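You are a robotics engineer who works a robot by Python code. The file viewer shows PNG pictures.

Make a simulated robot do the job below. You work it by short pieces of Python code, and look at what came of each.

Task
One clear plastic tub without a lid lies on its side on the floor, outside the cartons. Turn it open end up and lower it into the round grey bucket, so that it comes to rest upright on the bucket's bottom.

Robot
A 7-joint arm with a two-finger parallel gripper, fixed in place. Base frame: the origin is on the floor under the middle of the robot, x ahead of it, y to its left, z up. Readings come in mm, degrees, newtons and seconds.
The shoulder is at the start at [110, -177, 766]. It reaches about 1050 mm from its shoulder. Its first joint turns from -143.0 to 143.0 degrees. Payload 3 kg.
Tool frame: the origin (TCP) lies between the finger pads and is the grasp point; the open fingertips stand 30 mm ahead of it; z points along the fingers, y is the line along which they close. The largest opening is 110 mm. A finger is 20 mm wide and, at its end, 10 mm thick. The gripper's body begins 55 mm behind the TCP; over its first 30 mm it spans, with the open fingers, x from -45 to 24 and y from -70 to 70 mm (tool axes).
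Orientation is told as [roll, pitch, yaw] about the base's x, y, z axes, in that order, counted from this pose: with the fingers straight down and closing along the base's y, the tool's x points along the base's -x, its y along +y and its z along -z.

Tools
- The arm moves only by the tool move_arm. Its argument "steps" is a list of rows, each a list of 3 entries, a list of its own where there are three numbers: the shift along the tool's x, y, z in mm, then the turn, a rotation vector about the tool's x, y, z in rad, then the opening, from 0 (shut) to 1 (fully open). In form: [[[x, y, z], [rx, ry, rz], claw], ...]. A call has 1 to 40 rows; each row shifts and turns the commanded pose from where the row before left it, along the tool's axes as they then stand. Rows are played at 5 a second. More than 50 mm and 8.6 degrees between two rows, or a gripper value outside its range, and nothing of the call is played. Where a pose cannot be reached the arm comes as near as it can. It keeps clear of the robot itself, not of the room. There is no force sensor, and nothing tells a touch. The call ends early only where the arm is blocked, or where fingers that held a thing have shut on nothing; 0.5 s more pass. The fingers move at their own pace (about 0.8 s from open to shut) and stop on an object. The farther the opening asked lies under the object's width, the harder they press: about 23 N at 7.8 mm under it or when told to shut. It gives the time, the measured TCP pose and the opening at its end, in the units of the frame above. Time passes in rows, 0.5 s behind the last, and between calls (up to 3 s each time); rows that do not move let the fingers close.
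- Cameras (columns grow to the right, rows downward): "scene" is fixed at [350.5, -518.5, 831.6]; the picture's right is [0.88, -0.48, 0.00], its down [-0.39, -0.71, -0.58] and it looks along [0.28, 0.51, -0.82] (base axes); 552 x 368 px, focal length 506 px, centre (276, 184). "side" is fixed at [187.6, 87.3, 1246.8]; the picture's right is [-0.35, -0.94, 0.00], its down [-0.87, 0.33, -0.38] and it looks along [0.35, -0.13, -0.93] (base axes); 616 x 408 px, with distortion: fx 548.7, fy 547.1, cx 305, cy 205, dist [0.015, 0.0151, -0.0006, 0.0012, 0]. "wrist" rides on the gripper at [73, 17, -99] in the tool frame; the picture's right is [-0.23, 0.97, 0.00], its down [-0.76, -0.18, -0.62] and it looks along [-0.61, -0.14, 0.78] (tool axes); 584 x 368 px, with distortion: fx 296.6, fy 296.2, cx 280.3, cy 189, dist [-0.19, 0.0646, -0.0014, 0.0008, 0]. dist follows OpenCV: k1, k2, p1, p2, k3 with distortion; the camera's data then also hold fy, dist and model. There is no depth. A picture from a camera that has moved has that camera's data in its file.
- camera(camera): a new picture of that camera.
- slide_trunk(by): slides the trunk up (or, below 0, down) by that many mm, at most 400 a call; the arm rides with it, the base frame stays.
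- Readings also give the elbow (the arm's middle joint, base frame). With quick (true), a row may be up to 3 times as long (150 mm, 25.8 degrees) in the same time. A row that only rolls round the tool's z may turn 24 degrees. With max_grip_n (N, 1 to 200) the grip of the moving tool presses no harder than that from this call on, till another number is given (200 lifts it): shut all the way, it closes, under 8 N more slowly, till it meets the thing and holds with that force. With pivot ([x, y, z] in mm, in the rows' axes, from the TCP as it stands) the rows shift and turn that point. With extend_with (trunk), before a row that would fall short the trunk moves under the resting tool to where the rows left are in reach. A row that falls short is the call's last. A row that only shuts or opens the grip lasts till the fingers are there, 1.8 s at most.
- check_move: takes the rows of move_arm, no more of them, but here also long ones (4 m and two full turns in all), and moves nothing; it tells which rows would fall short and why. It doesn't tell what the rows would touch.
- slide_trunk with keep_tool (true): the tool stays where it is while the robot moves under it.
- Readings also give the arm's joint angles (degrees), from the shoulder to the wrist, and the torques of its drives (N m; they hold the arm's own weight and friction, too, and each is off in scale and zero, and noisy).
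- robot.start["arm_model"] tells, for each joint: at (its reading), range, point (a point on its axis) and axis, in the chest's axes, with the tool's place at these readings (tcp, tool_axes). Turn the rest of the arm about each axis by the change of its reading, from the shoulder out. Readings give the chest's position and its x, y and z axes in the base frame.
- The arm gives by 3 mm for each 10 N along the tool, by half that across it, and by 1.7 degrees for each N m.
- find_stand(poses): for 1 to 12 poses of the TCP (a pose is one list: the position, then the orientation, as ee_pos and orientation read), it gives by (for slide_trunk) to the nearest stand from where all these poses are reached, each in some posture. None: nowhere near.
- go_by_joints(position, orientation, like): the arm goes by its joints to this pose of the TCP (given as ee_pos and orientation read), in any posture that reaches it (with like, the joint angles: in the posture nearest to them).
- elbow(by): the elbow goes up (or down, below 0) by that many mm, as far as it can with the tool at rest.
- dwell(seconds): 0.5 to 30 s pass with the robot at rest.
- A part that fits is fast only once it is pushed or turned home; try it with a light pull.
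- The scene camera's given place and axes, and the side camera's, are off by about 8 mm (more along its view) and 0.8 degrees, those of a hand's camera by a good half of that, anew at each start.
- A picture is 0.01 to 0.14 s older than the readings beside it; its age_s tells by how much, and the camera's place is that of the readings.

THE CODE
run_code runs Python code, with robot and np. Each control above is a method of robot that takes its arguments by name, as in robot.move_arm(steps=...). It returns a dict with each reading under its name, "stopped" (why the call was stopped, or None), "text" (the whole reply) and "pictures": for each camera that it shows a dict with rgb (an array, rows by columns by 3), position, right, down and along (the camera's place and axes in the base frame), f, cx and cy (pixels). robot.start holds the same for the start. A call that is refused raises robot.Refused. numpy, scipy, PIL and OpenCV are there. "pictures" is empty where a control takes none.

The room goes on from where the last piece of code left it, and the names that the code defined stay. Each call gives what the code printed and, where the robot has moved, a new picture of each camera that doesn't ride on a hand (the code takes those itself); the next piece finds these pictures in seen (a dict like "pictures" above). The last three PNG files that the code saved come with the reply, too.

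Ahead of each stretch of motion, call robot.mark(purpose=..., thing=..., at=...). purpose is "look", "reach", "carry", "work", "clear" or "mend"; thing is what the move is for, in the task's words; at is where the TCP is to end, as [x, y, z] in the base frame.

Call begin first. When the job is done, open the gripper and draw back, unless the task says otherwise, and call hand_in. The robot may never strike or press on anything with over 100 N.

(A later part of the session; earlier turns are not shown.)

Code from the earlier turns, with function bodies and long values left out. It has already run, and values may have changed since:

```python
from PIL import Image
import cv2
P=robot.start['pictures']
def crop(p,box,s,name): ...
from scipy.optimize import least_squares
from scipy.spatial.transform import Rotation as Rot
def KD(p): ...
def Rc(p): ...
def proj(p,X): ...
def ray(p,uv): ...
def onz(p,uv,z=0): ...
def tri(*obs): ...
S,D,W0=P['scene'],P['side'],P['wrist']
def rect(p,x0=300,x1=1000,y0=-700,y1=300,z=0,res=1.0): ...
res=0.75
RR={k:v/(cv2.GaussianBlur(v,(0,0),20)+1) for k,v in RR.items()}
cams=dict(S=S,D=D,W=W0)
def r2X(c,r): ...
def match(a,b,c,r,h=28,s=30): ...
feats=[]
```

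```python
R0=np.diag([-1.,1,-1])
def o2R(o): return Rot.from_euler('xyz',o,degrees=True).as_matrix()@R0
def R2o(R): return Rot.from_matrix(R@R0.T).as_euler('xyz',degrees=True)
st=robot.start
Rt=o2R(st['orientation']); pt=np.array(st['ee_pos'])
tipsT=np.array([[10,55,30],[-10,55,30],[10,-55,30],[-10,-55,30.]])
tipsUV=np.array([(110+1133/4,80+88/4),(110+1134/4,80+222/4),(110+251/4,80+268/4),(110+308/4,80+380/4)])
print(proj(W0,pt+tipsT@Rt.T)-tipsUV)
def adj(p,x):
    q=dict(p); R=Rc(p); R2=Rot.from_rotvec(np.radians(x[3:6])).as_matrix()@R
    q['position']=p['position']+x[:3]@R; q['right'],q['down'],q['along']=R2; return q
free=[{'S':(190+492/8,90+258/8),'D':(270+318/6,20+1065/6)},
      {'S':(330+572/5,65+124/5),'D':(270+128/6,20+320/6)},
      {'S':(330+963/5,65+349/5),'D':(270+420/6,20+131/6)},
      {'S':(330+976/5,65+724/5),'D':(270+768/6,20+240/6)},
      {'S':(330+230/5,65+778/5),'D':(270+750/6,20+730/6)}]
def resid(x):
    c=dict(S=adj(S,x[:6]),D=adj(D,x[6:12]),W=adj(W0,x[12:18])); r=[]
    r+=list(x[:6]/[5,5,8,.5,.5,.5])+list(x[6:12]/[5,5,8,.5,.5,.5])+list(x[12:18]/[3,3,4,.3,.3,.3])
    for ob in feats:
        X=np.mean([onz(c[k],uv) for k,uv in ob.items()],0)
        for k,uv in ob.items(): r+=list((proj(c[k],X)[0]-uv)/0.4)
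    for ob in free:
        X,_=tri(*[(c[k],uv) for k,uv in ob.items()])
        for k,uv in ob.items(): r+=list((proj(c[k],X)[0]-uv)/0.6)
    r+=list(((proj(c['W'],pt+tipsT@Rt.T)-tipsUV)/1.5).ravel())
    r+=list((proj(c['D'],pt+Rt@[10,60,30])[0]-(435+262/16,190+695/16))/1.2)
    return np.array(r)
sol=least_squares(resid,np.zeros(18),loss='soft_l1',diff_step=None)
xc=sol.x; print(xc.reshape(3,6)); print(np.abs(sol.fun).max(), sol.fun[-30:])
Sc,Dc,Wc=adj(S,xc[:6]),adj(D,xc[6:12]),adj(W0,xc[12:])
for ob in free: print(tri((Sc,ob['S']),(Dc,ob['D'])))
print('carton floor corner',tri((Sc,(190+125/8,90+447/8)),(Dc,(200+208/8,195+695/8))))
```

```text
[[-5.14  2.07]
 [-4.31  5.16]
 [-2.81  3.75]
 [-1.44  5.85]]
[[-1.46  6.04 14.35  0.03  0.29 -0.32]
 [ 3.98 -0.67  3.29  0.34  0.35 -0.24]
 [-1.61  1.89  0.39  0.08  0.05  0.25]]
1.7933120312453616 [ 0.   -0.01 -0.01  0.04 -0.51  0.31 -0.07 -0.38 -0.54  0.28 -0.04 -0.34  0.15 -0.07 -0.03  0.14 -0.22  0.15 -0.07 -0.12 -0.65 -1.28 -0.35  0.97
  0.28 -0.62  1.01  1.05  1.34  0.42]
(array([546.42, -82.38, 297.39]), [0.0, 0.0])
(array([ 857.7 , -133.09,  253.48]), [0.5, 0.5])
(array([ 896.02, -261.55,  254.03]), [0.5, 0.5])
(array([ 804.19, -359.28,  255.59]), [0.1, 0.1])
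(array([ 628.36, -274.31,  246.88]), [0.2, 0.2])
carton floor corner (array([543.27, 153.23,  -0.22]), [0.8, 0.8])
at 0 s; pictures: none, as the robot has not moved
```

```python
def cv(pts,x0,y0,s): return np.array(pts,float)/s+[x0,y0]
def circ(c,n,r,N=360):
    n=np.array(n,float);n/=np.linalg.norm(n)
    a=np.cross(n,[0,0,1.]) if abs(n[2])<.9 else np.cross(n,[1.,0,0]); a/=np.linalg.norm(a); b=np.cross(n,a)
    t=np.linspace(0,2*np.pi,N+1); return np.array(c)+r*(np.outer(np.cos(t),a)+np.outer(np.sin(t),b))
def d2c(p,C,uv):
    q=proj(p,C); A=q[:-1];B=q[1:];AB=B-A
    t=np.clip(((uv[:,None]-A)*AB).sum(2)/((AB**2).sum(1)+1e-12),0,1)
    return np.linalg.norm(uv[:,None]-A-t[...,None]*AB,axis=2).min(1)
rimS=cv([(197,535),(215,470),(260,437),(340,418),(420,425),(480,443),(545,482),(590,535),(600,590),(570,640),(510,672),(440,680),(350,665),(270,630),(215,580)],190,90,8)
rimD=cv([(535,250),(547,275),(535,380),(505,480),(475,555),(455,585),(443,560),(448,480),(465,400),(495,310),(520,262)],200,195,8)
botS=cv([(245,330),(290,265),(350,235),(420,225),(540,260),(595,310),(625,370)],190,90,8)
botD=cv([(320,205),(290,235),(255,320),(232,400),(225,480),(237,522)],200,195,8)
def tubm(x):
    c=x[:3];n=np.array([np.cos(x[3])*np.cos(x[4]),np.sin(x[3])*np.cos(x[4]),np.sin(x[4])])
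    return circ(c,n,x[5]),circ(c+n*x[6],n,x[7]),n
def rs(x):
    a,b,n=tubm(x); return np.r_[d2c(Sc,a,rimS),d2c(Dc,a,rimD),d2c(Sc,b,botS),d2c(Dc,b,botD)]
s=least_squares(rs,[575,45,45,1.0,0,45,65,44]); xt=s.x
print('tub rim c',xt[:3],'axis az,el',np.degrees(xt[3:5]),'r,h,rb',xt[5:],np.abs(s.fun).max())
# bucket inner ledge edge & bottom
inS=cv([(230,190),(330,150),(480,132),(640,150),(780,205),(900,300),(985,420),(1020,540),(1000,660)],330,65,5)
inD=cv([(170,275),(260,200),(380,150),(500,138),(620,160),(730,220),(810,315),(848,440),(840,530)],270,20,6)
topS=cv([(430,87),(600,98),(760,150),(900,240),(1010,370),(1062,520),(1040,650),(940,770),(800,832),(650,847),(500,828),(350,775),(220,690),(110,550)],330,65,5)
topD=cv([(100,380),(160,245),(280,145),(460,102),(620,125),(760,205),(855,340),(872,480),(820,610),(700,710),(560,760),(430,760),(330,735)],270,20,6)
bS=cv([(230,665),(320,645),(420,657),(510,695),(590,765),(635,835)],330,65,5)
bD=cv([(230,660),(290,595),(360,563),(440,555),(530,575),(610,625),(665,700)],270,20,6)
oS=cv([(130,1010),(210,1085),(300,1130),(400,1147),(500,1135),(570,1100)],330,65,5)
oD=cv([(330,965),(400,988),(470,990),(540,972),(600,935)],270,20,6)
B={}
for nm,a,b,z in [('in',inS,inD,250),('top',topS,topD,260),('bot',bS,bD,5),('out',oS,oD,0)]:
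    f=lambda x:np.r_[d2c(Sc,circ(x[:3],[0,0,1],x[3]),a),d2c(Dc,circ(x[:3],[0,0,1],x[3]),b)]
    s=least_squares(f,[770,-235,z,130 if z>100 else 90]); B[nm]=s.x; print(nm,s.x,np.abs(s.fun).max())
def overlay(p,curves,box,s,name):
    im=np.array(Image.fromarray(p['rgb']).crop(box).resize(((box[2]-box[0])*s,(box[3]-box[1])*s),Image.BICUBIC))
    for C in curves:
        q=(proj(p,C)-box[:2])*s
        cv2.polylines(im,[np.round(q).astype(np.int32)],False,(255,0,0),1,cv2.LINE_AA)
    Image.fromarray(im).save(name)
cs=list(tubm(xt)[:2])+[circ(v[:3],[0,0,1],v[3]) for v in B.values()]
overlay(Sc,cs,(190,60,552,310),4,'a.png'); overlay(Dc,cs,(200,20,430,290),4,'b.png'); overlay(Wc,cs[:2]+cs[-1:],(300,50,584,250),4,'c.png')
print('flap hinge', [onz(Dc,(200,225),z) for z in (280,300,320,340,360)], [onz(Sc,(184,0),z) for z in (280,300,320,340,360)])
print('flap far', onz(Dc,(235,0),297), onz(Sc,(535,0),297))
print('base edge',[onz(Dc,(385,354),z) for z in (100,200,300)],[onz(Sc,(95,250),z) for z in (100,200,300)])
print('stack',onz(Dc,(450,306)),onz(Dc,(466,297),130),onz(Dc,(466,297),160),onz(Dc,(491,297),160))
```

```text
tub rim c [575.83  49.57  50.01] axis az,el [54.28 -1.18] r,h,rb [49.14 63.17 47.33] 0.8020119271118086
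in [ 766.   -232.27  253.89  128.91] 0.951777137155997
top [ 766.03 -231.9   265.05  135.59] 0.806184804547231
bot [ 767.28 -231.28    3.83  102.19] 0.6898576707622438
out [ 766.32 -231.85   -1.14  101.87] 0.9643716316418296
flap hinge [array([583.57, 149.49, 280.  ]), array([575.37, 148.11, 300.  ]), array([567.16, 146.73, 320.  ]), array([558.95, 145.35, 340.  ]), array([550.74, 143.97, 360.  ])] [array([581.69, 246.95, 280.  ]), array([573.08, 218.55, 300.  ]), array([564.48, 190.14, 320.  ]), array([555.87, 161.74, 340.  ]), array([547.26, 133.34, 360.  ])]
flap far [1050.85  -74.91  297.  ] [1091.52  -69.64  297.  ]
base edge [array([ 256.87, -107.34,  100.  ]), array([250.85, -90.71, 200.  ]), array([244.82, -74.08, 300.  ])] [array([277.36, -39.22, 100.  ]), array([ 287.62, -105.61,  200.  ]), array([ 297.88, -172.  ,  300.  ])]
stack [ 307.54 -304.4     0.  ] [ 300.09 -302.54  130.  ] [ 297.07 -292.16  160.  ] [ 279.55 -338.18  160.  ]
at 0 s; pictures: a.png, b.png, c.png
```

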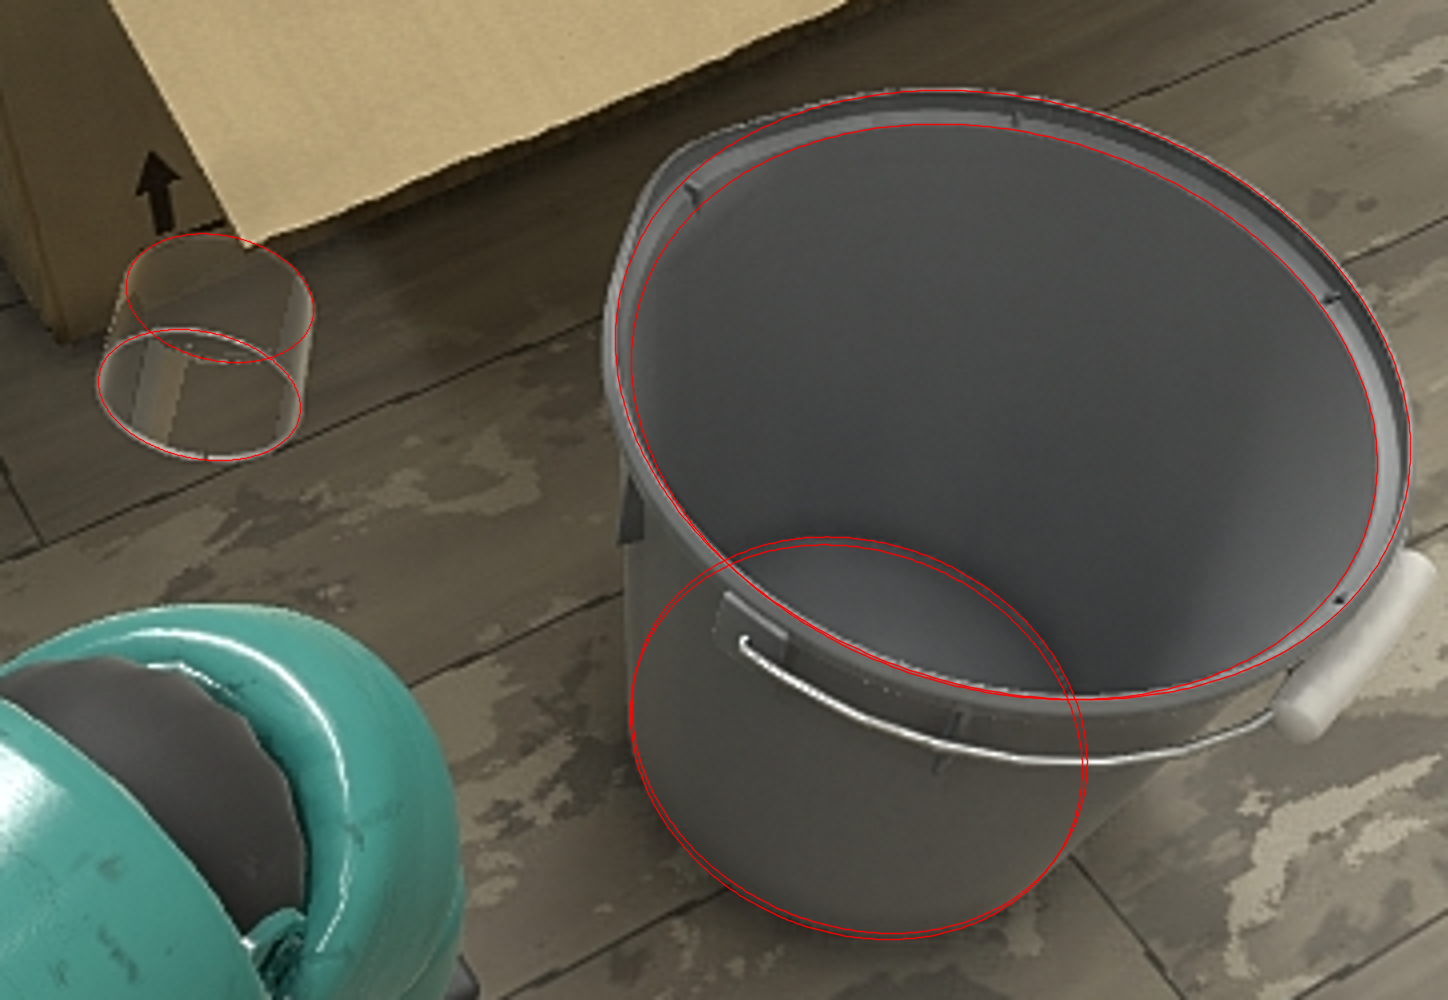

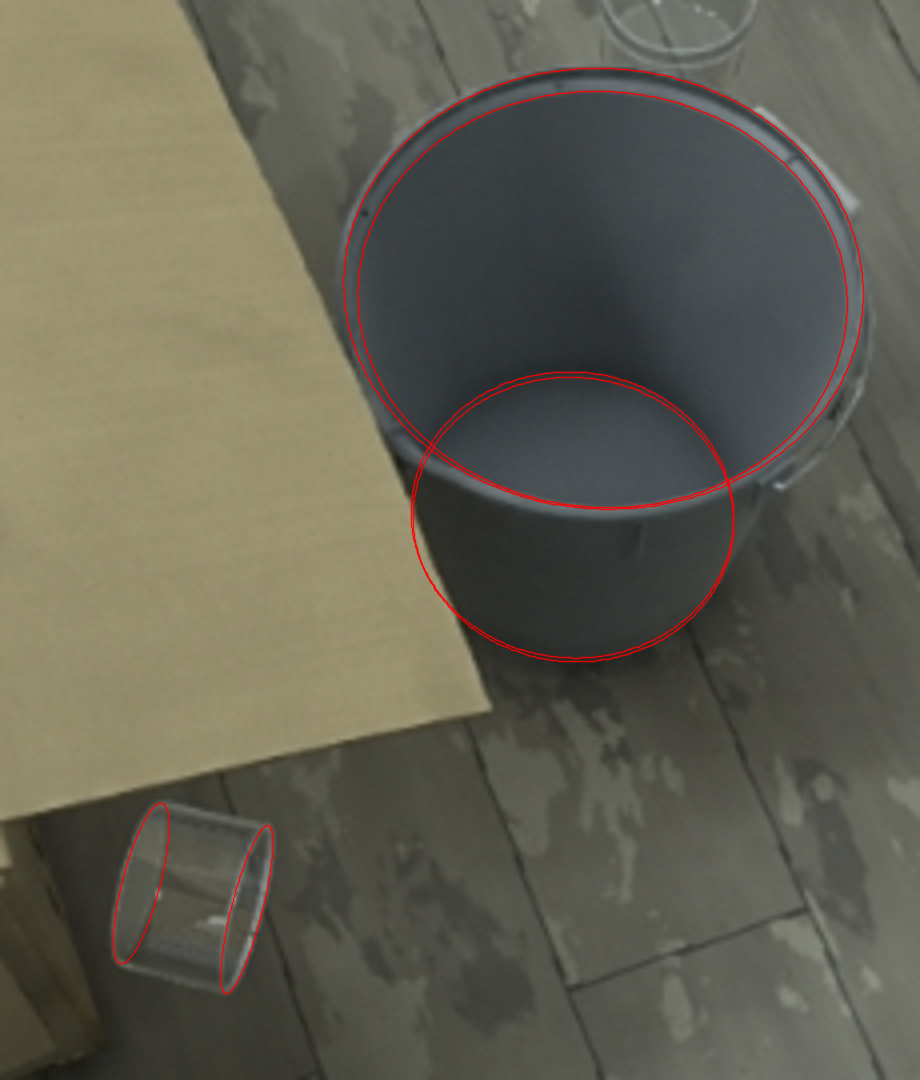

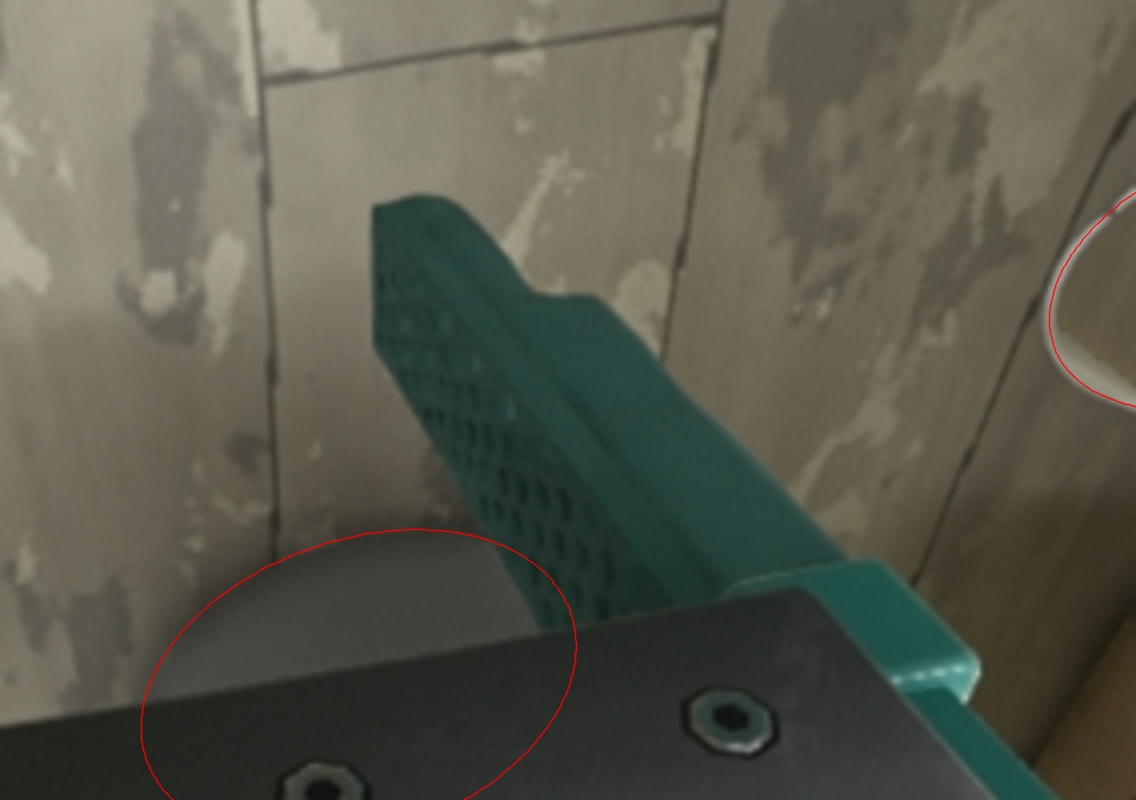

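```python
am=st['arm_model']; q0=np.array(am['at']); pts=np.array(am['point']); axs=np.array(am['axis'])
ns=np.round(np.linalg.norm(axs,axis=1)).astype(int); ua=axs/np.linalg.norm(axs,axis=1)[:,None]
def rv(a,deg): return Rot.from_rotvec(a*np.radians(deg)).as_matrix()
d=ua[0].copy(); sub=[(0,pts[0])]
for j in range(1,7):
    prev=pts[j-1]
    if ns[j]==1:
        print(j,'len',(pts[j]-prev)@d,'off',np.linalg.norm(np.cross(pts[j]-prev,d)),'axis dot',ua[j]@d); sub.append((j,pts[j])); continue
    ds=[rv(ua[j],q0[j]*k)@d for k in range(ns[j]+1)]
    A=np.c_[ds[0],np.sum(ds[1:-1],0)]
    (a,L),r,_,_=np.linalg.lstsq(A,pts[j]-prev,rcond=None); print(j,ns[j],'a',a,'L',L,'res',r)
    p=prev+a*ds[0]
    for k in range(ns[j]):
        sub.append((j,p.copy())); p=p+L*ds[k+1]
    d=ds[-1]
TA=np.array(am['tool_axes']).T; tcp0=np.array(am['tcp'])
def rod(a,th):
    K=np.array([[0,-a[2],a[1]],[a[2],0,-a[0]],[-a[1],a[0],0]]); return np.eye(3)+np.sin(th)*K+(1-np.cos(th))*K@K
CA=np.array(st['chest axes']).T
def fk(q,cz=680.4):
    R=CA.copy(); t=np.array([-0.1,-1.3,cz]); out=[]
    Rj=[rod(ua[j],np.radians(q[j]-q0[j])) for j in range(7)]
    for j,p in sub:
        out.append(R@p+t); t=t+R@(p-Rj[j]@p); R=R@Rj[j]
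    return R@tcp0+t,R@TA,np.array(out)
p_,R_,ch=fk(q0); print(p_,R2o(R_)); print(ch)
def sph(p,c,r): return circ(c,c-p['position'],r,60)
for p,n,box in ((Sc,'a.png',(0,180,350,368)),(Dc,'b.png',(420,120,616,330))):
    overlay(p,[ch[5:]]+[sph(p,c,50) for c in ch[7:]],box,4,n)
```

```text
1 3 a 84.85849869333329 L 65.21925610405702 res [0.]
2 2 a 65.12680052003256 L 65.18072942668861 res [0.01]
3 4 a 65.16581680619844 L 65.18537953885189 res [0.01]
4 len 65.14883871516867 off 0.09388325164335297 axis dot 0.9999999951522877
5 3 a 59.09359739300274 L 65.15805117353833 res [0.]
6 len 60.000388445303294 off 0.05819289228387176 axis dot 0.9999999845758628
[ 417.36 -355.89  273.44] [-0.11 -0.03 -0.02]
[[ 109.24 -177.01  765.52]
 [ 109.24 -177.01  680.66]
 [ 116.51 -181.9   616.03]
 [ 130.92 -191.59  553.16]
 [ 152.21 -205.84  493.28]
 [ 148.1  -249.16  444.75]
 [ 120.13 -304.96  426.05]
 [ 125.94 -369.88  425.54]
 [ 163.37 -420.18  443.39]
 [ 218.76 -437.49  473.08]
 [ 271.86 -415.47  503.74]
 [ 320.03 -395.53  531.57]
 [ 379.11 -371.19  518.83]
 [ 417.34 -355.52  468.44]
 [ 417.39 -355.59  408.44]]
at 0 s; pictures: a.png, b.png
```

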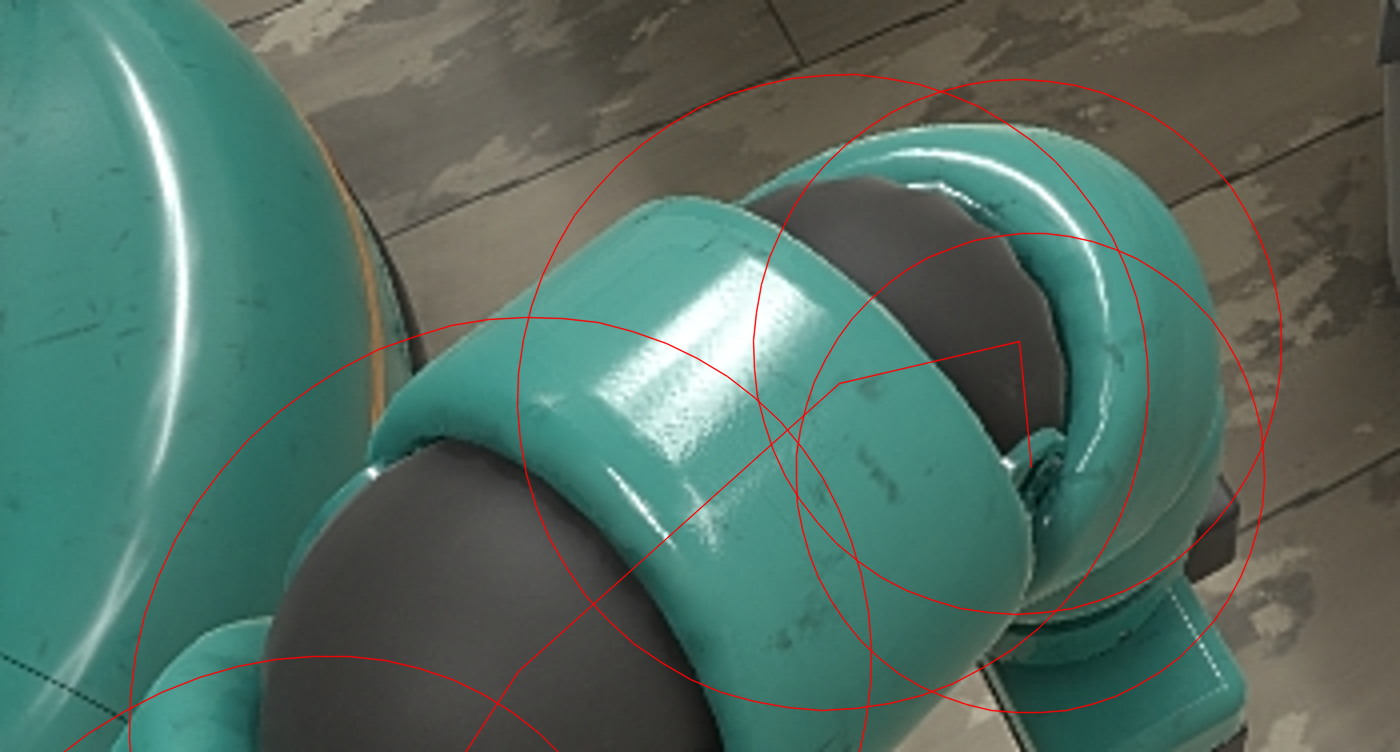

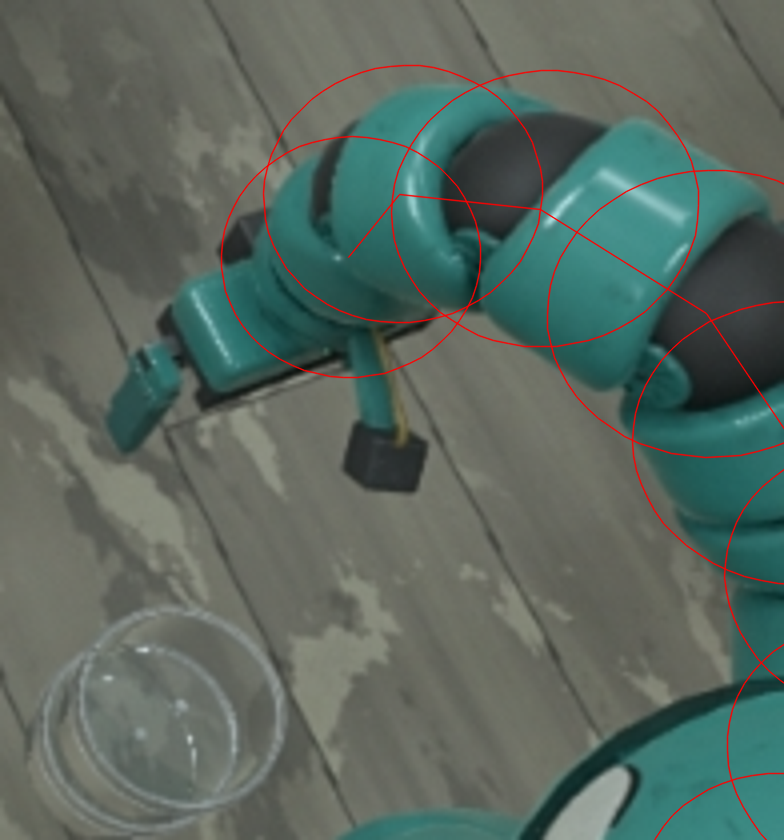

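```python
rng_=np.array(am['range'])
print('cam box',[(onz(Dc,(516.4,234),z)-pt)@Rt for z in (371,380,390)])
print('block',[(onz(Dc,(475,183),z)-pt)@Rt for z in (327,340,350)],[(onz(Dc,(480,173.5),z)-pt)@Rt for z in (350,360,370)])
BC=np.array([766.2,-231.9])
def box(x0,x1,y0,y1,z0,z1,n=4):
    g=np.array(np.meshgrid(np.linspace(x0,x1,n),np.linspace(y0,y1,n),np.linspace(z0,z1,n))).reshape(3,-1).T; return g
GP=np.vstack([box(-10,10,55,65,10,30,2),box(-10,10,-65,-55,10,30,2),box(-12,12,55,72,-65,10,3),box(-12,12,-72,-55,-65,10,3),box(-25,25,-52,52,-110,-55),box(-47,-25,-25,25,-100,-55,3)])
def d_bucket(X):
    r=np.linalg.norm(X[:,:2]-BC,axis=1); Pp=np.c_[r,X[:,2]]; out=[]
    for a,b in (((102,0),(129,254)),((129,254),(136,266)),((136,266),(146,262)),((146,262),(146,225)),((0,4),(102,4))):
        a=np.array(a,float);b=np.array(b,float);t=np.clip((Pp-a)@(b-a)/((b-a)@(b-a)),0,1)
        out.append(np.linalg.norm(Pp-a-t[:,None]*(b-a),axis=1))
    return np.min(out,0)
def d_flap(X):
    a=np.array([-82,297.]);b=np.array([146,352.]);Pp=X[:,1:];t=np.clip((Pp-a)@(b-a)/((b-a)@(b-a)),0,1)
    return np.hypot(np.linalg.norm(Pp-a-t[:,None]*(b-a),axis=1),np.maximum(546-X[:,0],0))
def d_carton(X): return np.linalg.norm(np.maximum(np.c_[525-X[:,0],146-X[:,1],X[:,2]-352],0),axis=1)
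def d_cyl(X,c,r,h): return np.hypot(np.maximum(np.linalg.norm(X[:,:2]-c,axis=1)-r,0),np.maximum(X[:,2]-h,0))
OBS=dict(bucket=d_bucket,flap=d_flap,carton=d_carton,floor=lambda X:X[:,2],stack=lambda X:d_cyl(X,[303,-303],58,150),base=lambda X:d_cyl(X,[0,0],290,250))
def body(q,cz):
    p,R,ch=fk(q,cz)
    A=np.vstack([ch[3:],(ch[3:-1]+ch[4:])/2,p+R@[0,0,-120]])
    X=np.vstack([A,p+R@[80,19,-108],p+GP@R.T]); rad=np.r_[np.full(len(A),44),22,np.zeros(len(GP))]
    return X,rad
def clear(q,cz):
    X,rad=body(q,cz); return {k:int(round((f(X)-rad).min())) for k,f in OBS.items()}
def ik(p,R,qi,cz,w=0.02,m=0.5):
    lo,hi=rng_[:,0]+m,rng_[:,1]-m; qi=np.clip(qi,lo+1e-3,hi-1e-3)
    def f(q):
        a,b,_=fk(q,cz); return np.r_[a-p,Rot.from_matrix(b@R.T).as_rotvec()*300,w*(q-qi)*ns]
    s=least_squares(f,qi,bounds=(lo,hi)); return s.x,np.linalg.norm(s.fun[:6])
az=xt[3]; n_t=tubm(xt)[2]; rimc=xt[:3].copy()
def Rdir(az,t):
    z=np.array([np.cos(az)*np.cos(t),np.sin(az)*np.cos(t),-np.sin(t)]); x=np.array([np.cos(az)*np.sin(t),np.sin(az)*np.sin(t),np.cos(t)])
    return np.c_[x,np.cross(z,x),z]
rs_=np.random.RandomState(0)
def multi(p,R,cz,N=12):
    o=[]
    for i in range(N):
        q,e=ik(p,R,rs_.uniform(rng_[:,0],rng_[:,1]),cz,w=0.002)
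        if e<1: o.append(q)
    return o
for t in (20,):
    Rg=Rdir(az,np.radians(t)); pg=rimc+n_t*22
    print('grasp',t,pg,R2o(Rg))
    for cz in (680,612):
        for q in multi(pg,Rg,cz): print(cz,q,clear(q,cz))
```

```text
cam box [array([ 76.23,  10.95, -98.77]), array([  77.82,   15.37, -107.76]), array([  79.58,   20.29, -117.76])]
block [array([-45.11,  10.85, -54.98]), array([-41.2 ,  16.93, -67.97]), array([-38.2 ,  21.61, -77.97])] [array([-51.63,   4.7 , -77.99]), array([-48.47,   9.57, -87.98]), array([-45.32,  14.44, -97.98])]
grasp 20 [588.67  67.43  49.56] [   0.     70.   -125.72]
680 [ -25.92    2.42    8.54   14.66  -74.56   11.77 -101.27] {'bucket': 149, 'flap': 128, 'carton': 15, 'floor': 24, 'stack': 43, 'base': -39}
680 [ -9.47   2.65   1.05  15.37 -95.46  14.3  -98.99] {'bucket': 149, 'flap': 128, 'carton': 15, 'floor': 24, 'stack': 56, 'base': -44}
680 [-140.5   -18.64   20.55   14.44  125.67   16.38  171.06] {'bucket': 149, 'flap': 115, 'carton': 15, 'floor': 24, 'stack': 103, 'base': 130}
680 [ -37.74    1.81   13.4    13.79  -56.94   10.31 -106.38] {'bucket': 149, 'flap': 128, 'carton': 15, 'floor': 24, 'stack': 40, 'base': -20}
680 [ -45.3     1.23   16.16   13.12  -44.51    9.62 -111.07] {'bucket': 149, 'flap': 128, 'carton': 15, 'floor': 24, 'stack': 40, 'base': -9}
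680 [-13.58   2.66   2.97  15.26 -90.59  13.64 -99.07] {'bucket': 149, 'flap': 128, 'carton': 15, 'floor': 24, 'stack': 52, 'base': -44}
680 [-14.46   2.66   3.38  15.23 -89.52  13.5  -99.12] {'bucket': 149, 'flap': 128, 'carton': 15, 'floor': 24, 'stack': 51, 'base': -44}
680 [ -79.23   -3.42   24.34   10.07 -163.5    -8.55   41.93] {'bucket': 149, 'flap': 128, 'carton': 15, 'floor': 24, 'stack': 54, 'base': 38}
680 [-11.4    2.66   1.95  15.32 -93.2   13.99 -98.99] {'bucket': 149, 'flap': 128, 'carton': 15, 'floor': 24, 'stack': 54, 'base': -44}
680 [140.5  -21.95 -17.53  17.88 -49.61 -27.11   7.97] {'bucket': 149, 'flap': 69, 'carton': 15, 'floor': 24, 'stack': 135, 'base': 118}
680 [-140.5     1.     19.55  -14.   -145.31  -21.22   67.31] {'bucket': 149, 'flap': 128, 'carton': 15, 'floor': 24, 'stack': 97, 'base': -44}
612 [ -57.89   -3.25   26.35   17.13  -26.26    4.63 -101.24] {'bucket': 149, 'flap': 128, 'carton': 15, 'floor': 24, 'stack': 11, 'base': 13}
612 [   0.57    0.52   -4.92   21.09 -121.57   18.27  -80.46] {'bucket': 149, 'flap': 128, 'carton': 15, 'floor': 24, 'stack': 64, 'base': -44}
612 [-40.71  -0.74  19.29  18.86 110.26  -7.6  102.92] {'bucket': 149, 'flap': 128, 'carton': 15, 'floor': 24, 'stack': -6, 'base': -26}
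612 [-39.07  -0.56  18.5   19.01 -72.67   7.97 -76.06] {'bucket': 149, 'flap': 128, 'carton': 15, 'floor': 24, 'stack': -7, 'base': -30}
612 [ -74.29   -6.74   30.94   15.65   37.88    4.32 -147.16] {'bucket': 149, 'flap': 128, 'carton': 15, 'floor': 24, 'stack': 31, 'base': 49}
612 [-41.38  -0.81  19.6   18.79 111.49  -7.45 102.45] {'bucket': 149, 'flap': 128, 'carton': 15, 'floor': 24, 'stack': -6, 'base': -25}
612 [ 81.86  13.59 -34.17 -15.06 103.77  -8.34  -5.4 ] {'bucket': 149, 'flap': 128, 'carton': 15, 'floor': 24, 'stack': 65, 'base': 111}
612 [ -7.92   0.82   0.52  20.96  67.32 -16.03 103.53] {'bucket': 149, 'flap': 128, 'carton': 15, 'floor': 24, 'stack': 45, 'base': -44}
612 [ -69.47   -5.6    29.81   16.04   18.76    4.08 -133.44] {'bucket': 149, 'flap': 128, 'carton': 15, 'floor': 24, 'stack': 25, 'base': 38}
at 0 s; pictures: none, as the robot has not moved
```

```python
def place(t,phi,off,dep=22,h=64,zb=4):
    # phi: azimuth toward which the fingers lean (away from the robot); camera on the opposite side
    u=np.array([np.cos(phi),np.sin(phi),0]); k=np.array([0,0,1.])
    z=-k*np.cos(t)+u*np.sin(t); x=-u*np.cos(t)-k*np.sin(t)
    return np.r_[BC,zb+h-dep]+u*off,np.c_[x,np.cross(z,x),z]
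for t in (12,16,20,25):
  for off in (20,30):
    p,R=place(np.radians(t),np.radians(-5),off)
    print(t,off,p,R2o(R),robot.find_stand(poses=[list(p)+list(R2o(R))])['text'])
    for cz in (680,645,612):
        q,e=ik(p,R,np.array([-30,20,0,2,0,-20,0.]),cz,w=0.002)
        print('  ',cz,q,round(e,1),clear(q,cz))
```

```text
12 20 [ 786.12 -233.64   46.  ] [  0. -12.  -5.] by: None
   680 [  4.77  21.37  -0.01  -0.03  -0.07 -16.58   0.27] 24.6 {'bucket': -9, 'flap': 99, 'carton': 304, 'floor': 26, 'stack': 265, 'base': 218}
   645 [  4.77  22.36  -0.01   0.04  -0.07 -18.11   0.27] 9.6 {'bucket': 3, 'flap': 100, 'carton': 305, 'floor': 18, 'stack': 254, 'base': 199}
   612 [ -5.38  22.11   6.46   1.92   6.02 -20.87  -3.17] 0.0 {'bucket': 11, 'flap': 93, 'carton': 300, 'floor': 15, 'stack': 230, 'base': 162}
12 30 [ 796.09 -234.51   46.  ] [  0. -12.  -5.] by: None
   680 [  4.77  21.47  -0.01  -0.06  -0.07 -16.42   0.27] 32.2 {'bucket': -6, 'flap': 99, 'carton': 304, 'floor': 29, 'stack': 267, 'base': 219}
   645 [  4.77  22.44  -0.01   0.02  -0.07 -17.92   0.26] 17.2 {'bucket': 6, 'flap': 100, 'carton': 305, 'floor': 21, 'stack': 255, 'base': 200}
   612 [  4.77  23.4   -0.01   0.08  -0.06 -19.36   0.26] 4.5 {'bucket': 12, 'flap': 101, 'carton': 306, 'floor': 16, 'stack': 243, 'base': 181}
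16 20 [ 786.12 -233.64   46.  ] [  0. -16.  -5.] by: None
   680 [  4.76  21.13  -0.01  -0.15  -0.1  -15.16   0.3 ] 14.9 {'bucket': -8, 'flap': 98, 'carton': 304, 'floor': 21, 'stack': 259, 'base': 215}
   645 [  0.28  21.52   2.77   0.89   2.99 -17.42  -1.46] 0.0 {'bucket': 5, 'flap': 97, 'carton': 305, 'floor': 14, 'stack': 242, 'base': 187}
   612 [-14.57  19.56  12.32   4.79  13.91 -21.5   -4.35] 0.0 {'bucket': 5, 'flap': 81, 'carton': 295, 'floor': 14, 'stack': 201, 'base': 129}
16 30 [ 796.09 -234.51   46.  ] [  0. -16.  -5.] by: None
   680 [  4.77  21.22  -0.01  -0.17  -0.1  -15.02   0.29] 22.6 {'bucket': -4, 'flap': 99, 'carton': 305, 'floor': 25, 'stack': 261, 'base': 216}
   645 [  4.77  22.21  -0.01  -0.1   -0.1  -16.53   0.29] 7.0 {'bucket': 8, 'flap': 99, 'carton': 306, 'floor': 17, 'stack': 250, 'base': 198}
   612 [ -8.36  21.1    8.34   3.01   8.7  -20.15  -3.82] 0.0 {'bucket': 10, 'flap': 87, 'carton': 297, 'floor': 14, 'stack': 217, 'base': 150}
20 20 [ 786.12 -233.64   46.  ] [ -0. -20.  -5.] by: None
   680 [  4.76  20.85  -0.01  -0.28  -0.14 -13.66   0.34] 5.8 {'bucket': -6, 'flap': 97, 'carton': 305, 'floor': 17, 'stack': 253, 'base': 211}
   645 [-10.23  18.55   9.27   4.6   11.87 -18.58  -3.41] 0.0 {'bucket': -6, 'flap': 85, 'carton': 300, 'floor': 14, 'stack': 206, 'base': 147}
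   612 [-15.63  17.11  13.26   7.81  16.95 -21.95  -2.06] 0.0 {'bucket': -13, 'flap': 82, 'carton': 304, 'floor': 14, 'stack': 167, 'base': 101}
20 30 [ 796.09 -234.51   46.  ] [ -0. -20.  -5.] by: None
   680 [  4.76  20.95  -0.01  -0.3   -0.14 -13.53   0.33] 13.5 {'bucket': -3, 'flap': 97, 'carton': 305, 'floor': 21, 'stack': 255, 'base': 212}
   645 [ -3.36  20.52   4.99   2.     6.01 -16.67  -2.67] 0.0 {'bucket': 5, 'flap': 92, 'carton': 304, 'floor': 14, 'stack': 229, 'base': 173}
   612 [-13.69  18.62  11.8    5.89  14.31 -20.66  -3.44] 0.0 {'bucket': -4, 'flap': 80, 'carton': 299, 'floor': 14, 'stack': 186, 'base': 118}
25 20 [ 786.12 -233.64   46.  ] [ -0. -25.  -5.] by: 0.0
   680 [ -4.65  18.31   5.53   2.87   8.23 -14.04  -2.94] 0.0 {'bucket': -16, 'flap': 89, 'carton': 305, 'floor': 15, 'stack': 220, 'base': 173}
   645 [-11.86  15.93  10.41   7.72  14.59 -18.62  -1.37] 0.0 {'bucket': -25, 'flap': 84, 'carton': 305, 'floor': 15, 'stack': 170, 'base': 114}
   612 [-13.05  14.82  12.    10.8   16.51 -21.75   0.88] 0.0 {'bucket': -30, 'flap': 88, 'carton': 305, 'floor': 15, 'stack': 132, 'base': 76}
25 30 [ 796.09 -234.51   46.  ] [ -0. -25.  -5.] by: None
   680 [  4.75  20.57  -0.01  -0.47  -0.21 -11.54   0.39] 3.2 {'bucket': -8, 'flap': 96, 'carton': 305, 'floor': 16, 'stack': 246, 'base': 207}
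   645 [-10.04  17.42   9.13   5.74  12.52 -17.31  -2.71] 0.0 {'bucket': -20, 'flap': 83, 'carton': 304, 'floor': 15, 'stack': 188, 'base': 133}
   612 [-13.35  16.04  11.89   9.07  15.94 -20.68  -0.72] 0.0 {'bucket': -27, 'flap': 85, 'carton': 305, 'floor': 15, 'stack': 149, 'base': 89}
at 0 s; pictures: scene, side
```

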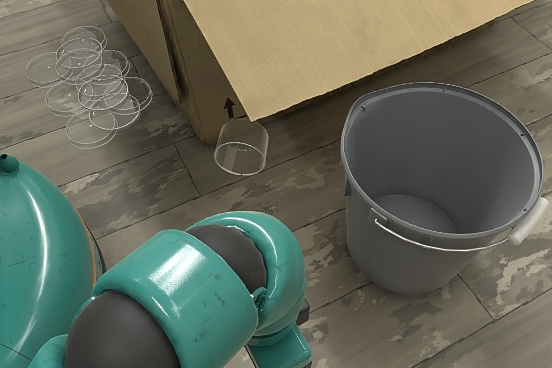

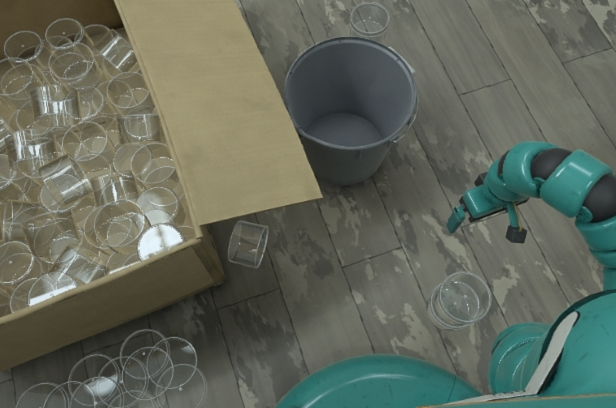

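```python
def ikfix(p,R,qi,cz,j,val):
    lo,hi=rng_[:,0],rng_[:,1]; qi=np.clip(qi,lo+1e-3,hi-1e-3)
    def f(q):
        a,b,_=fk(q,cz); return np.r_[a-p,Rot.from_matrix(b@R.T).as_rotvec()*300,(q[j]-val)*1.0]
    s=least_squares(f,qi,bounds=(lo,hi)); return s.x,np.linalg.norm(s.fun[:6])
def ikel(p,R,qi,cz,sgn):
    lo,hi=rng_[:,0],rng_[:,1]; qi=np.clip(qi,lo+1e-3,hi-1e-3)
    def f(q):
        a,b,ch=fk(q,cz); return np.r_[a-p,Rot.from_matrix(b@R.T).as_rotvec()*300,0.02*(ch[9,2]-(450+sgn*400))]
    s=least_squares(f,qi,bounds=(lo,hi),max_nfev=60); return s.x,np.linalg.norm(s.fun[:6])
for t in (8,12,15):
  for off in (10,20,30):
    p,R=place(np.radians(t),np.radians(-5),off,dep=5)
    for cz in (630,610):
        o=[]
        for qi,sg in (([4.8,30,0,-4,0,-20,0.],1),([4.8,15,0,5,0,-20,0.],-1)):
            q,e=ikel(p,R,np.array(qi),cz,sg); o.append((round(e,1),clear(q,cz)['bucket'],round(q[3],1)))
        print(t,off,cz,o)
```

```text
8 10 630 [(np.float64(1.5), 9, np.float64(-1.6)), (np.float64(1.3), 9, np.float64(1.8))]
8 10 610 [(np.float64(0.5), 10, np.float64(-5.4)), (np.float64(0.3), 10, np.float64(5.8))]
8 20 630 [(np.float64(8.4), 13, np.float64(-0.1)), (np.float64(8.4), 13, np.float64(0.5))]
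8 20 610 [(np.float64(1.9), 18, np.float64(-1.2)), (np.float64(1.8), 18, np.float64(1.4))]
8 30 630 [(np.float64(16.0), 16, np.float64(0.0)), (np.float64(16.0), 15, np.float64(0.3))]
8 30 610 [(np.float64(9.2), 21, np.float64(-0.1)), (np.float64(9.2), 21, np.float64(0.5))]
12 10 630 [(np.float64(0.4), 3, np.float64(-7.1)), (np.float64(0.2), 3, np.float64(7.2))]
12 10 610 [(np.float64(0.3), 3, np.float64(-9.1)), (np.float64(0.2), 3, np.float64(9.3))]
12 20 630 [(np.float64(0.7), 13, np.float64(-3.9)), (np.float64(0.5), 13, np.float64(4.0))]
12 20 610 [(np.float64(0.4), 13, np.float64(-6.9)), (np.float64(0.3), 13, np.float64(7.0))]
12 30 630 [(np.float64(5.0), 18, np.float64(-0.5)), (np.float64(4.9), 18, np.float64(0.5))]
12 30 610 [(np.float64(0.7), 22, np.float64(-3.6)), (np.float64(0.5), 22, np.float64(3.7))]
15 10 630 [(np.float64(0.3), -2, np.float64(-9.4)), (np.float64(0.2), -2, np.float64(9.3))]
15 10 610 [(np.float64(0.2), -2, np.float64(-11.1)), (np.float64(0.1), -2, np.float64(11.1))]
15 20 630 [(np.float64(0.4), 8, np.float64(-7.3)), (np.float64(0.2), 8, np.float64(7.2))]
15 20 610 [(np.float64(0.3), 8, np.float64(-9.3)), (np.float64(0.2), 8, np.float64(9.3))]
15 30 630 [(np.float64(0.6), 17, np.float64(-4.2)), (np.float64(0.4), 17, np.float64(4.1))]
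15 30 610 [(np.float64(0.4), 18, np.float64(-7.1)), (np.float64(0.2), 18, np.float64(7.1))]
at 0 s; pictures: none, as the robot has not moved
```

```python
from scipy.interpolate import CubicSpline, PchipInterpolator
from scipy.spatial.transform import Slerp, RotationSpline
T=np.radians(13)
Rg=Rdir(az,T+np.radians(1.2)); pg=rimc+n_t*6+[0,0,2]
print(pg,R2o(Rg))
q=np.array([-10,2,0,15,80,-14,80.])
for j1 in (10,-10,-30,-45,-60,-75):
    q,e=ikfix(pg,Rg,q,680,0,j1); print(q,round(e,1),clear(q,680))
def rows_from(p0,R0_,poses,claw):
    rows=[]
    for i,(p,R) in enumerate(poses):
        c=claw[i] if hasattr(claw,'__len__') else claw
        rows.append([[float(v) for v in R0_.T@(p-p0)],[float(v) for v in Rot.from_matrix(R0_.T@R).as_rotvec()],float(c)]); p0,R0_=p,R
    return rows
def rowmax(rows): return round(max(np.linalg.norm(r[0]) for r in rows),1),round(max(np.degrees(np.linalg.norm(r[1])) for r in rows),1)
def ease(N,a=0.2):
    t=np.linspace(0,1,2001); v=np.minimum(1,np.minimum(t,1-t)/a+0.05); s=np.cumsum(v); s=(s-s[0])/(s[-1]-s[0])
    return np.interp(np.arange(1,N+1)/N,t,s)
def bez(Ps,s):
    Ps=np.array(Ps,float)
    while len(Ps)>1: Ps=Ps[:-1]*(1-s)+Ps[1:]*s
    return Ps[0]
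ppre=pg-Rg[:,2]*70
sl=Slerp([0,1],Rot.from_matrix([Rt,Rg]))
poses=[(bez([pt,[480,-290,230],[490,-110,130],ppre],s),sl(s).as_matrix()) for s in ease(22)]
rows=rows_from(pt,Rt,poses,1); print(rowmax(rows),ppre)
q=q0.copy()
for p,R in poses:
    q,e=ik(p,R,q,680,m=0); print(p.round(),q.round(),round(e,1),clear(q,680))
r=robot.check_move(steps=rows); print({k:v for k,v in r.items() if k!='pictures'})
```

```text
[579.33  54.44  51.89] [   0.     75.8  -125.72]
[ 10.     1.94  -5.91  14.39  77.48 -18.22  68.13] 0.0 {'bucket': 144, 'flap': 128, 'carton': 28, 'floor': 20, 'stack': 54, 'base': -44}
[-10.     2.42   2.55  14.19 100.84 -15.25  67.6 ] 0.0 {'bucket': 144, 'flap': 128, 'carton': 28, 'floor': 20, 'stack': 37, 'base': -44}
[-30.     1.92  10.56  13.16 128.13 -12.9   61.21] 0.0 {'bucket': 144, 'flap': 128, 'carton': 28, 'floor': 20, 'stack': 26, 'base': -34}
[-45.     0.89  15.64  11.97 150.86 -11.9   53.25] 0.0 {'bucket': 144, 'flap': 128, 'carton': 28, 'floor': 20, 'stack': 23, 'base': -13}
[-53.91   0.08  18.2   11.13 164.   -11.67  48.68] 1.7 {'bucket': 143, 'flap': 128, 'carton': 28, 'floor': 20, 'stack': 25, 'base': -1}
[-54.99   0.12  18.63  10.9  164.   -11.75  49.65] 5.6 {'bucket': 143, 'flap': 128, 'carton': 27, 'floor': 20, 'stack': 27, 'base': 1}
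(np.float64(26.6), np.float64(7.6)) [539.7   -0.65  69.06]
[ 419. -355.  271.] [ 34.   7.  36.  35.  98. -39.  23.] 4.8 {'bucket': 182, 'flap': 231, 'carton': 438, 'floor': 238, 'stack': 102, 'base': 135}
[ 423. -350.  268.] [ 32.   7.  36.  34.  98. -39.  24.] 5.8 {'bucket': 175, 'flap': 225, 'carton': 433, 'floor': 233, 'stack': 104, 'base': 134}
[ 429. -342.  263.] [ 29.   7.  36.  33.  98. -39.  27.] 6.2 {'bucket': 165, 'flap': 215, 'carton': 424, 'floor': 224, 'stack': 108, 'base': 133}
[ 437. -330.  256.] [ 24.   7.  36.  31.  99. -39.  30.] 4.4 {'bucket': 152, 'flap': 202, 'carton': 411, 'floor': 214, 'stack': 100, 'base': 132}
[ 445. -315.  247.] [ 19.   6.  36.  29. 100. -39.  34.] 0.0 {'bucket': 137, 'flap': 186, 'carton': 394, 'floor': 202, 'stack': 88, 'base': 131}
[ 452. -297.  236.] [ 17.   6.  34.  28.  99. -39.  39.] 0.0 {'bucket': 124, 'flap': 170, 'carton': 377, 'floor': 189, 'stack': 73, 'base': 125}
[ 459. -279.  226.] [ 14.   6.  33.  27.  99. -38.  44.] 0.0 {'bucket': 112, 'flap': 153, 'carton': 358, 'floor': 175, 'stack': 63, 'base': 120}
[ 466. -259.  214.] [ 13.   5.  31.  26.  99. -38.  48.] 0.0 {'bucket': 100, 'flap': 138, 'carton': 340, 'floor': 162, 'stack': 60, 'base': 113}
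[ 472. -238.  202.] [ 11.   5.  30.  25.  99. -37.  53.] 0.0 {'bucket': 88, 'flap': 126, 'carton': 321, 'floor': 149, 'stack': 61, 'base': 103}
[ 478. -217.  190.] [ 10.   4.  28.  25.  98. -36.  57.] 0.0 {'bucket': 78, 'flap': 118, 'carton': 304, 'floor': 136, 'stack': 71, 'base': 94}
[ 483. -195.  178.] [  9.   3.  26.  24.  98. -34.  61.] 0.0 {'bucket': 72, 'flap': 114, 'carton': 287, 'floor': 124, 'stack': 79, 'base': 80}
[ 489. -172.  165.] [  8.   3.  24.  23.  97. -33.  65.] 0.0 {'bucket': 67, 'flap': 113, 'carton': 270, 'floor': 113, 'stack': 82, 'base': 66}
[ 494. -149.  152.] [  7.   2.  22.  23.  97. -31.  68.] 0.0 {'bucket': 67, 'flap': 107, 'carton': 254, 'floor': 102, 'stack': 92, 'base': 52}
[ 500. -127.  139.] [  6.   1.  20.  23.  96. -29.  71.] 0.0 {'bucket': 73, 'flap': 94, 'carton': 238, 'floor': 92, 'stack': 87, 'base': 37}
[ 505. -104.  127.] [  4.   0.  17.  22.  95. -27.  74.] 0.0 {'bucket': 84, 'flap': 85, 'carton': 223, 'floor': 83, 'stack': 68, 'base': 19}
[511. -82. 114.] [  3.  -0.  15.  22.  94. -25.  76.] 0.0 {'bucket': 95, 'flap': 80, 'carton': 197, 'floor': 75, 'stack': 41, 'base': 2}
[518. -60. 102.] [  2.  -1.  12.  21.  93. -24.  77.] 0.0 {'bucket': 106, 'flap': 81, 'carton': 168, 'floor': 68, 'stack': 17, 'base': -20}
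[524. -40.  91.] [  1.  -1.   9.  20.  92. -22.  78.] 0.0 {'bucket': 115, 'flap': 87, 'carton': 139, 'floor': 62, 'stack': -2, 'base': -42}
[531. -23.  81.] [  0.  -1.   7.  20.  92. -20.  78.] 0.0 {'bucket': 123, 'flap': 94, 'carton': 116, 'floor': 51, 'stack': -14, 'base': -44}
[535. -11.  75.] [ -0.  -1.   5.  19.  93. -19.  77.] 0.0 {'bucket': 129, 'flap': 101, 'carton': 99, 'floor': 43, 'stack': -15, 'base': -44}
[538.  -4.  71.] [ -0.  -1.   4.  18.  93. -18.  77.] 0.0 {'bucket': 132, 'flap': 106, 'carton': 89, 'floor': 39, 'stack': -9, 'base': -44}
[540.  -1.  69.] [ -0.  -1.   3.  18.  93. -18.  76.] 0.0 {'bucket': 134, 'flap': 108, 'carton': 85, 'floor': 37, 'stack': -5, 'base': -44}
{'stopped': None, 'text': "would fall short: row 18 (row 18: the arm would meet the robot's body; short by 25.0 mm and 8.0 degrees; another posture of the arm reaches the last pose; with extend_with the robot looks for a place from which the rows are in reach)", 'would fall short': "row 18 (row 18: the arm would meet the robot's body; short by 25.0 mm and 8.0 degrees; another posture of the arm reaches the last pose; with extend_with the robot looks for a place from which the rows are in reach)"}
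at 0 s; pictures: scene, side
```

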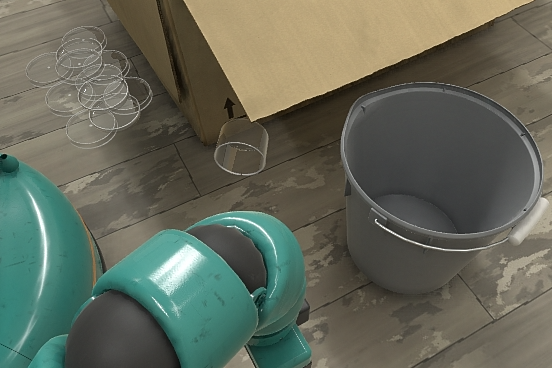

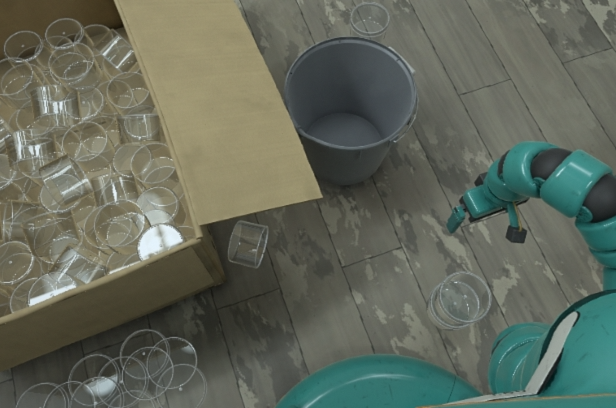

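```python
def d_base(X):
    r=np.linalg.norm(X[:,:2],axis=1); return np.hypot(np.maximum(r-200,0),np.maximum(X[:,2]-170,0))-80
OBS['base']=d_base
for cz in (680,710,730,745):
    print('cz',cz)
    for seq in ([0,-20,-40,-60,-80,-100,-120],[20,40,60,80,100,120,140]):
        q=np.array([0,2,0,12,90,-16,68.])
        for j1 in seq:
            q,e=ikfix(pg,Rg,q,cz,0,j1)
            if e<2 and abs(q[0]-j1)<10: c=clear(q,cz); print('  ',q.round(),round(e,1),'elbow',fk(q,cz)[2][9].round(),{k:c[k] for k in ('flap','stack','base')})
print(robot.find_stand(poses=[list(pg)+list(R2o(Rg))])['text'])
```

```text
cz 680
   [ -0.   2.  -2.  14.  89. -17.  69.] 0.0 elbow [ 252. -161.  201.] {'flap': 128, 'stack': 45, 'base': -29}
   [-20.   2.   7.  14. 114. -14.  65.] 0.0 elbow [ 261. -188.  205.] {'flap': 128, 'stack': 30, 'base': -8}
   [-40.   1.  14.  12. 143. -12.  56.] 0.0 elbow [ 275. -206.  216.] {'flap': 128, 'stack': 24, 'base': 19}
   [-54.   0.  18.  11. 164. -12.  49.] 1.7 elbow [ 287. -214.  227.] {'flap': 128, 'stack': 25, 'base': 38}
   [ 20.   1. -10.  14.  67. -20.  67.] 0.0 elbow [ 253. -133.  208.] {'flap': 128, 'stack': 61, 'base': -38}
   [ 40.  -1. -17.  13.  46. -22.  62.] 0.0 elbow [ 262. -108.  223.] {'flap': 128, 'stack': 72, 'base': -29}
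   [ 60.  -4. -22.  13.  26. -25.  55.] 0.0 elbow [278. -89. 242.] {'flap': 128, 'stack': 80, 'base': -8}
   [ 80.  -8. -25.  13.   4. -27.  47.] 0.0 elbow [303. -73. 265.] {'flap': 128, 'stack': 90, 'base': 23}
   [100. -13. -25.  14. -18. -29.  35.] 0.0 elbow [342. -67. 291.] {'flap': 128, 'stack': 100, 'base': 65}
   [120. -17. -23.  15. -36. -30.  22.] 0.0 elbow [385. -81. 314.] {'flap': 113, 'stack': 106, 'base': 101}
   [140. -20. -18.  17. -47. -30.   9.] 0.0 elbow [ 421. -108.  326.] {'flap': 87, 'stack': 106, 'base': 122}
cz 710
   [  0.   4.  -1.  11.  97. -17.  57.] 0.0 elbow [ 268. -163.  228.] {'flap': 128, 'stack': 51, 'base': 1}
   [-20.   4.   6.  10. 121. -15.  53.] 0.0 elbow [ 274. -179.  231.] {'flap': 128, 'stack': 44, 'base': 14}
   [-40.   3.  13.   9. 146. -15.  47.] 0.0 elbow [ 284. -188.  240.] {'flap': 128, 'stack': 42, 'base': 31}
   [-55.   2.  17.   7. 164. -15.  43.] 1.6 elbow [ 292. -190.  248.] {'flap': 128, 'stack': 46, 'base': 42}
   [ 20.   3.  -9.  11.  75. -19.  56.] 0.0 elbow [ 268. -145.  233.] {'flap': 128, 'stack': 60, 'base': -2}
   [ 40.   2. -15.   9.  56. -20.  53.] 0.0 elbow [ 275. -132.  243.] {'flap': 128, 'stack': 68, 'base': 4}
   [ 60.  -1. -19.   8.  36. -22.  49.] 0.0 elbow [ 284. -123.  254.] {'flap': 128, 'stack': 72, 'base': 14}
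   [ 80.  -4. -21.   8.  15. -23.  45.] 0.0 elbow [ 296. -110.  266.] {'flap': 128, 'stack': 78, 'base': 26}
   [100.  -9. -22.   9.  -7. -26.  38.] 0.0 elbow [322. -90. 284.] {'flap': 128, 'stack': 89, 'base': 52}
   [120. -14. -20.  12. -27. -28.  26.] 0.0 elbow [362. -88. 307.] {'flap': 128, 'stack': 99, 'base': 88}
   [140. -18. -15.  14. -41. -29.  14.] 0.0 elbow [ 399. -107.  322.] {'flap': 104, 'stack': 102, 'base': 114}
cz 730
   [  0.   5.  -1.   8. 103. -17.  47.] 0.0 elbow [ 283. -163.  248.] {'flap': 128, 'stack': 56, 'base': 25}
   [-20.   5.   6.   7. 125. -17.  45.] 0.0 elbow [ 287. -171.  251.] {'flap': 128, 'stack': 54, 'base': 33}
   [-40.   5.  12.   6. 148. -17.  41.] 0.0 elbow [ 295. -173.  258.] {'flap': 128, 'stack': 56, 'base': 43}
   [-56.   5.  16.   3. 164. -18.  38.] 1.6 elbow [ 303. -165.  267.] {'flap': 129, 'stack': 63, 'base': 50}
   [ 20.   5.  -8.   7.  83. -18.  46.] 0.0 elbow [ 285. -155.  253.] {'flap': 128, 'stack': 61, 'base': 25}
   [ 40.   4. -14.   5.  65. -19.  43.] 0.0 elbow [ 293. -155.  261.] {'flap': 128, 'stack': 64, 'base': 36}
   [ 60.   4. -18.   1.  54. -17.  35.] 1.5 elbow [ 306. -174.  272.] {'flap': 127, 'stack': 61, 'base': 59}
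   [101.  -4. -19.   2.   3. -21.  38.] 1.6 elbow [ 304. -138.  276.] {'flap': 127, 'stack': 72, 'base': 47}
   [120.  -4. -17.  -3. -12. -18.  38.] 0.0 elbow [ 302. -164.  268.] {'flap': 128, 'stack': 63, 'base': 49}
   [140.  -5. -12.  -6. -32. -17.  41.] 0.0 elbow [ 295. -173.  258.] {'flap': 128, 'stack': 56, 'base': 43}
cz 745
   [  0.   7.  -1.   5. 109. -18.  38.] 0.0 elbow [ 300. -164.  266.] {'flap': 128, 'stack': 62, 'base': 48}
   [-20.   7.   5.   4. 129. -18.  37.] 0.0 elbow [ 303. -164.  269.] {'flap': 128, 'stack': 63, 'base': 51}
   [-40.   7.  11.   2. 149. -19.  35.] 0.0 elbow [ 311. -156.  277.] {'flap': 128, 'stack': 69, 'base': 58}
   [ 20.   7.  -8.   4.  91. -18.  36.] 0.0 elbow [ 306. -166.  271.] {'flap': 128, 'stack': 64, 'base': 56}
   [140.  -7. -11.  -2. -31. -19.  35.] 0.0 elbow [ 311. -156.  277.] {'flap': 128, 'stack': 69, 'base': 58}
by: 0.0
at 0 s; pictures: scene, side
```

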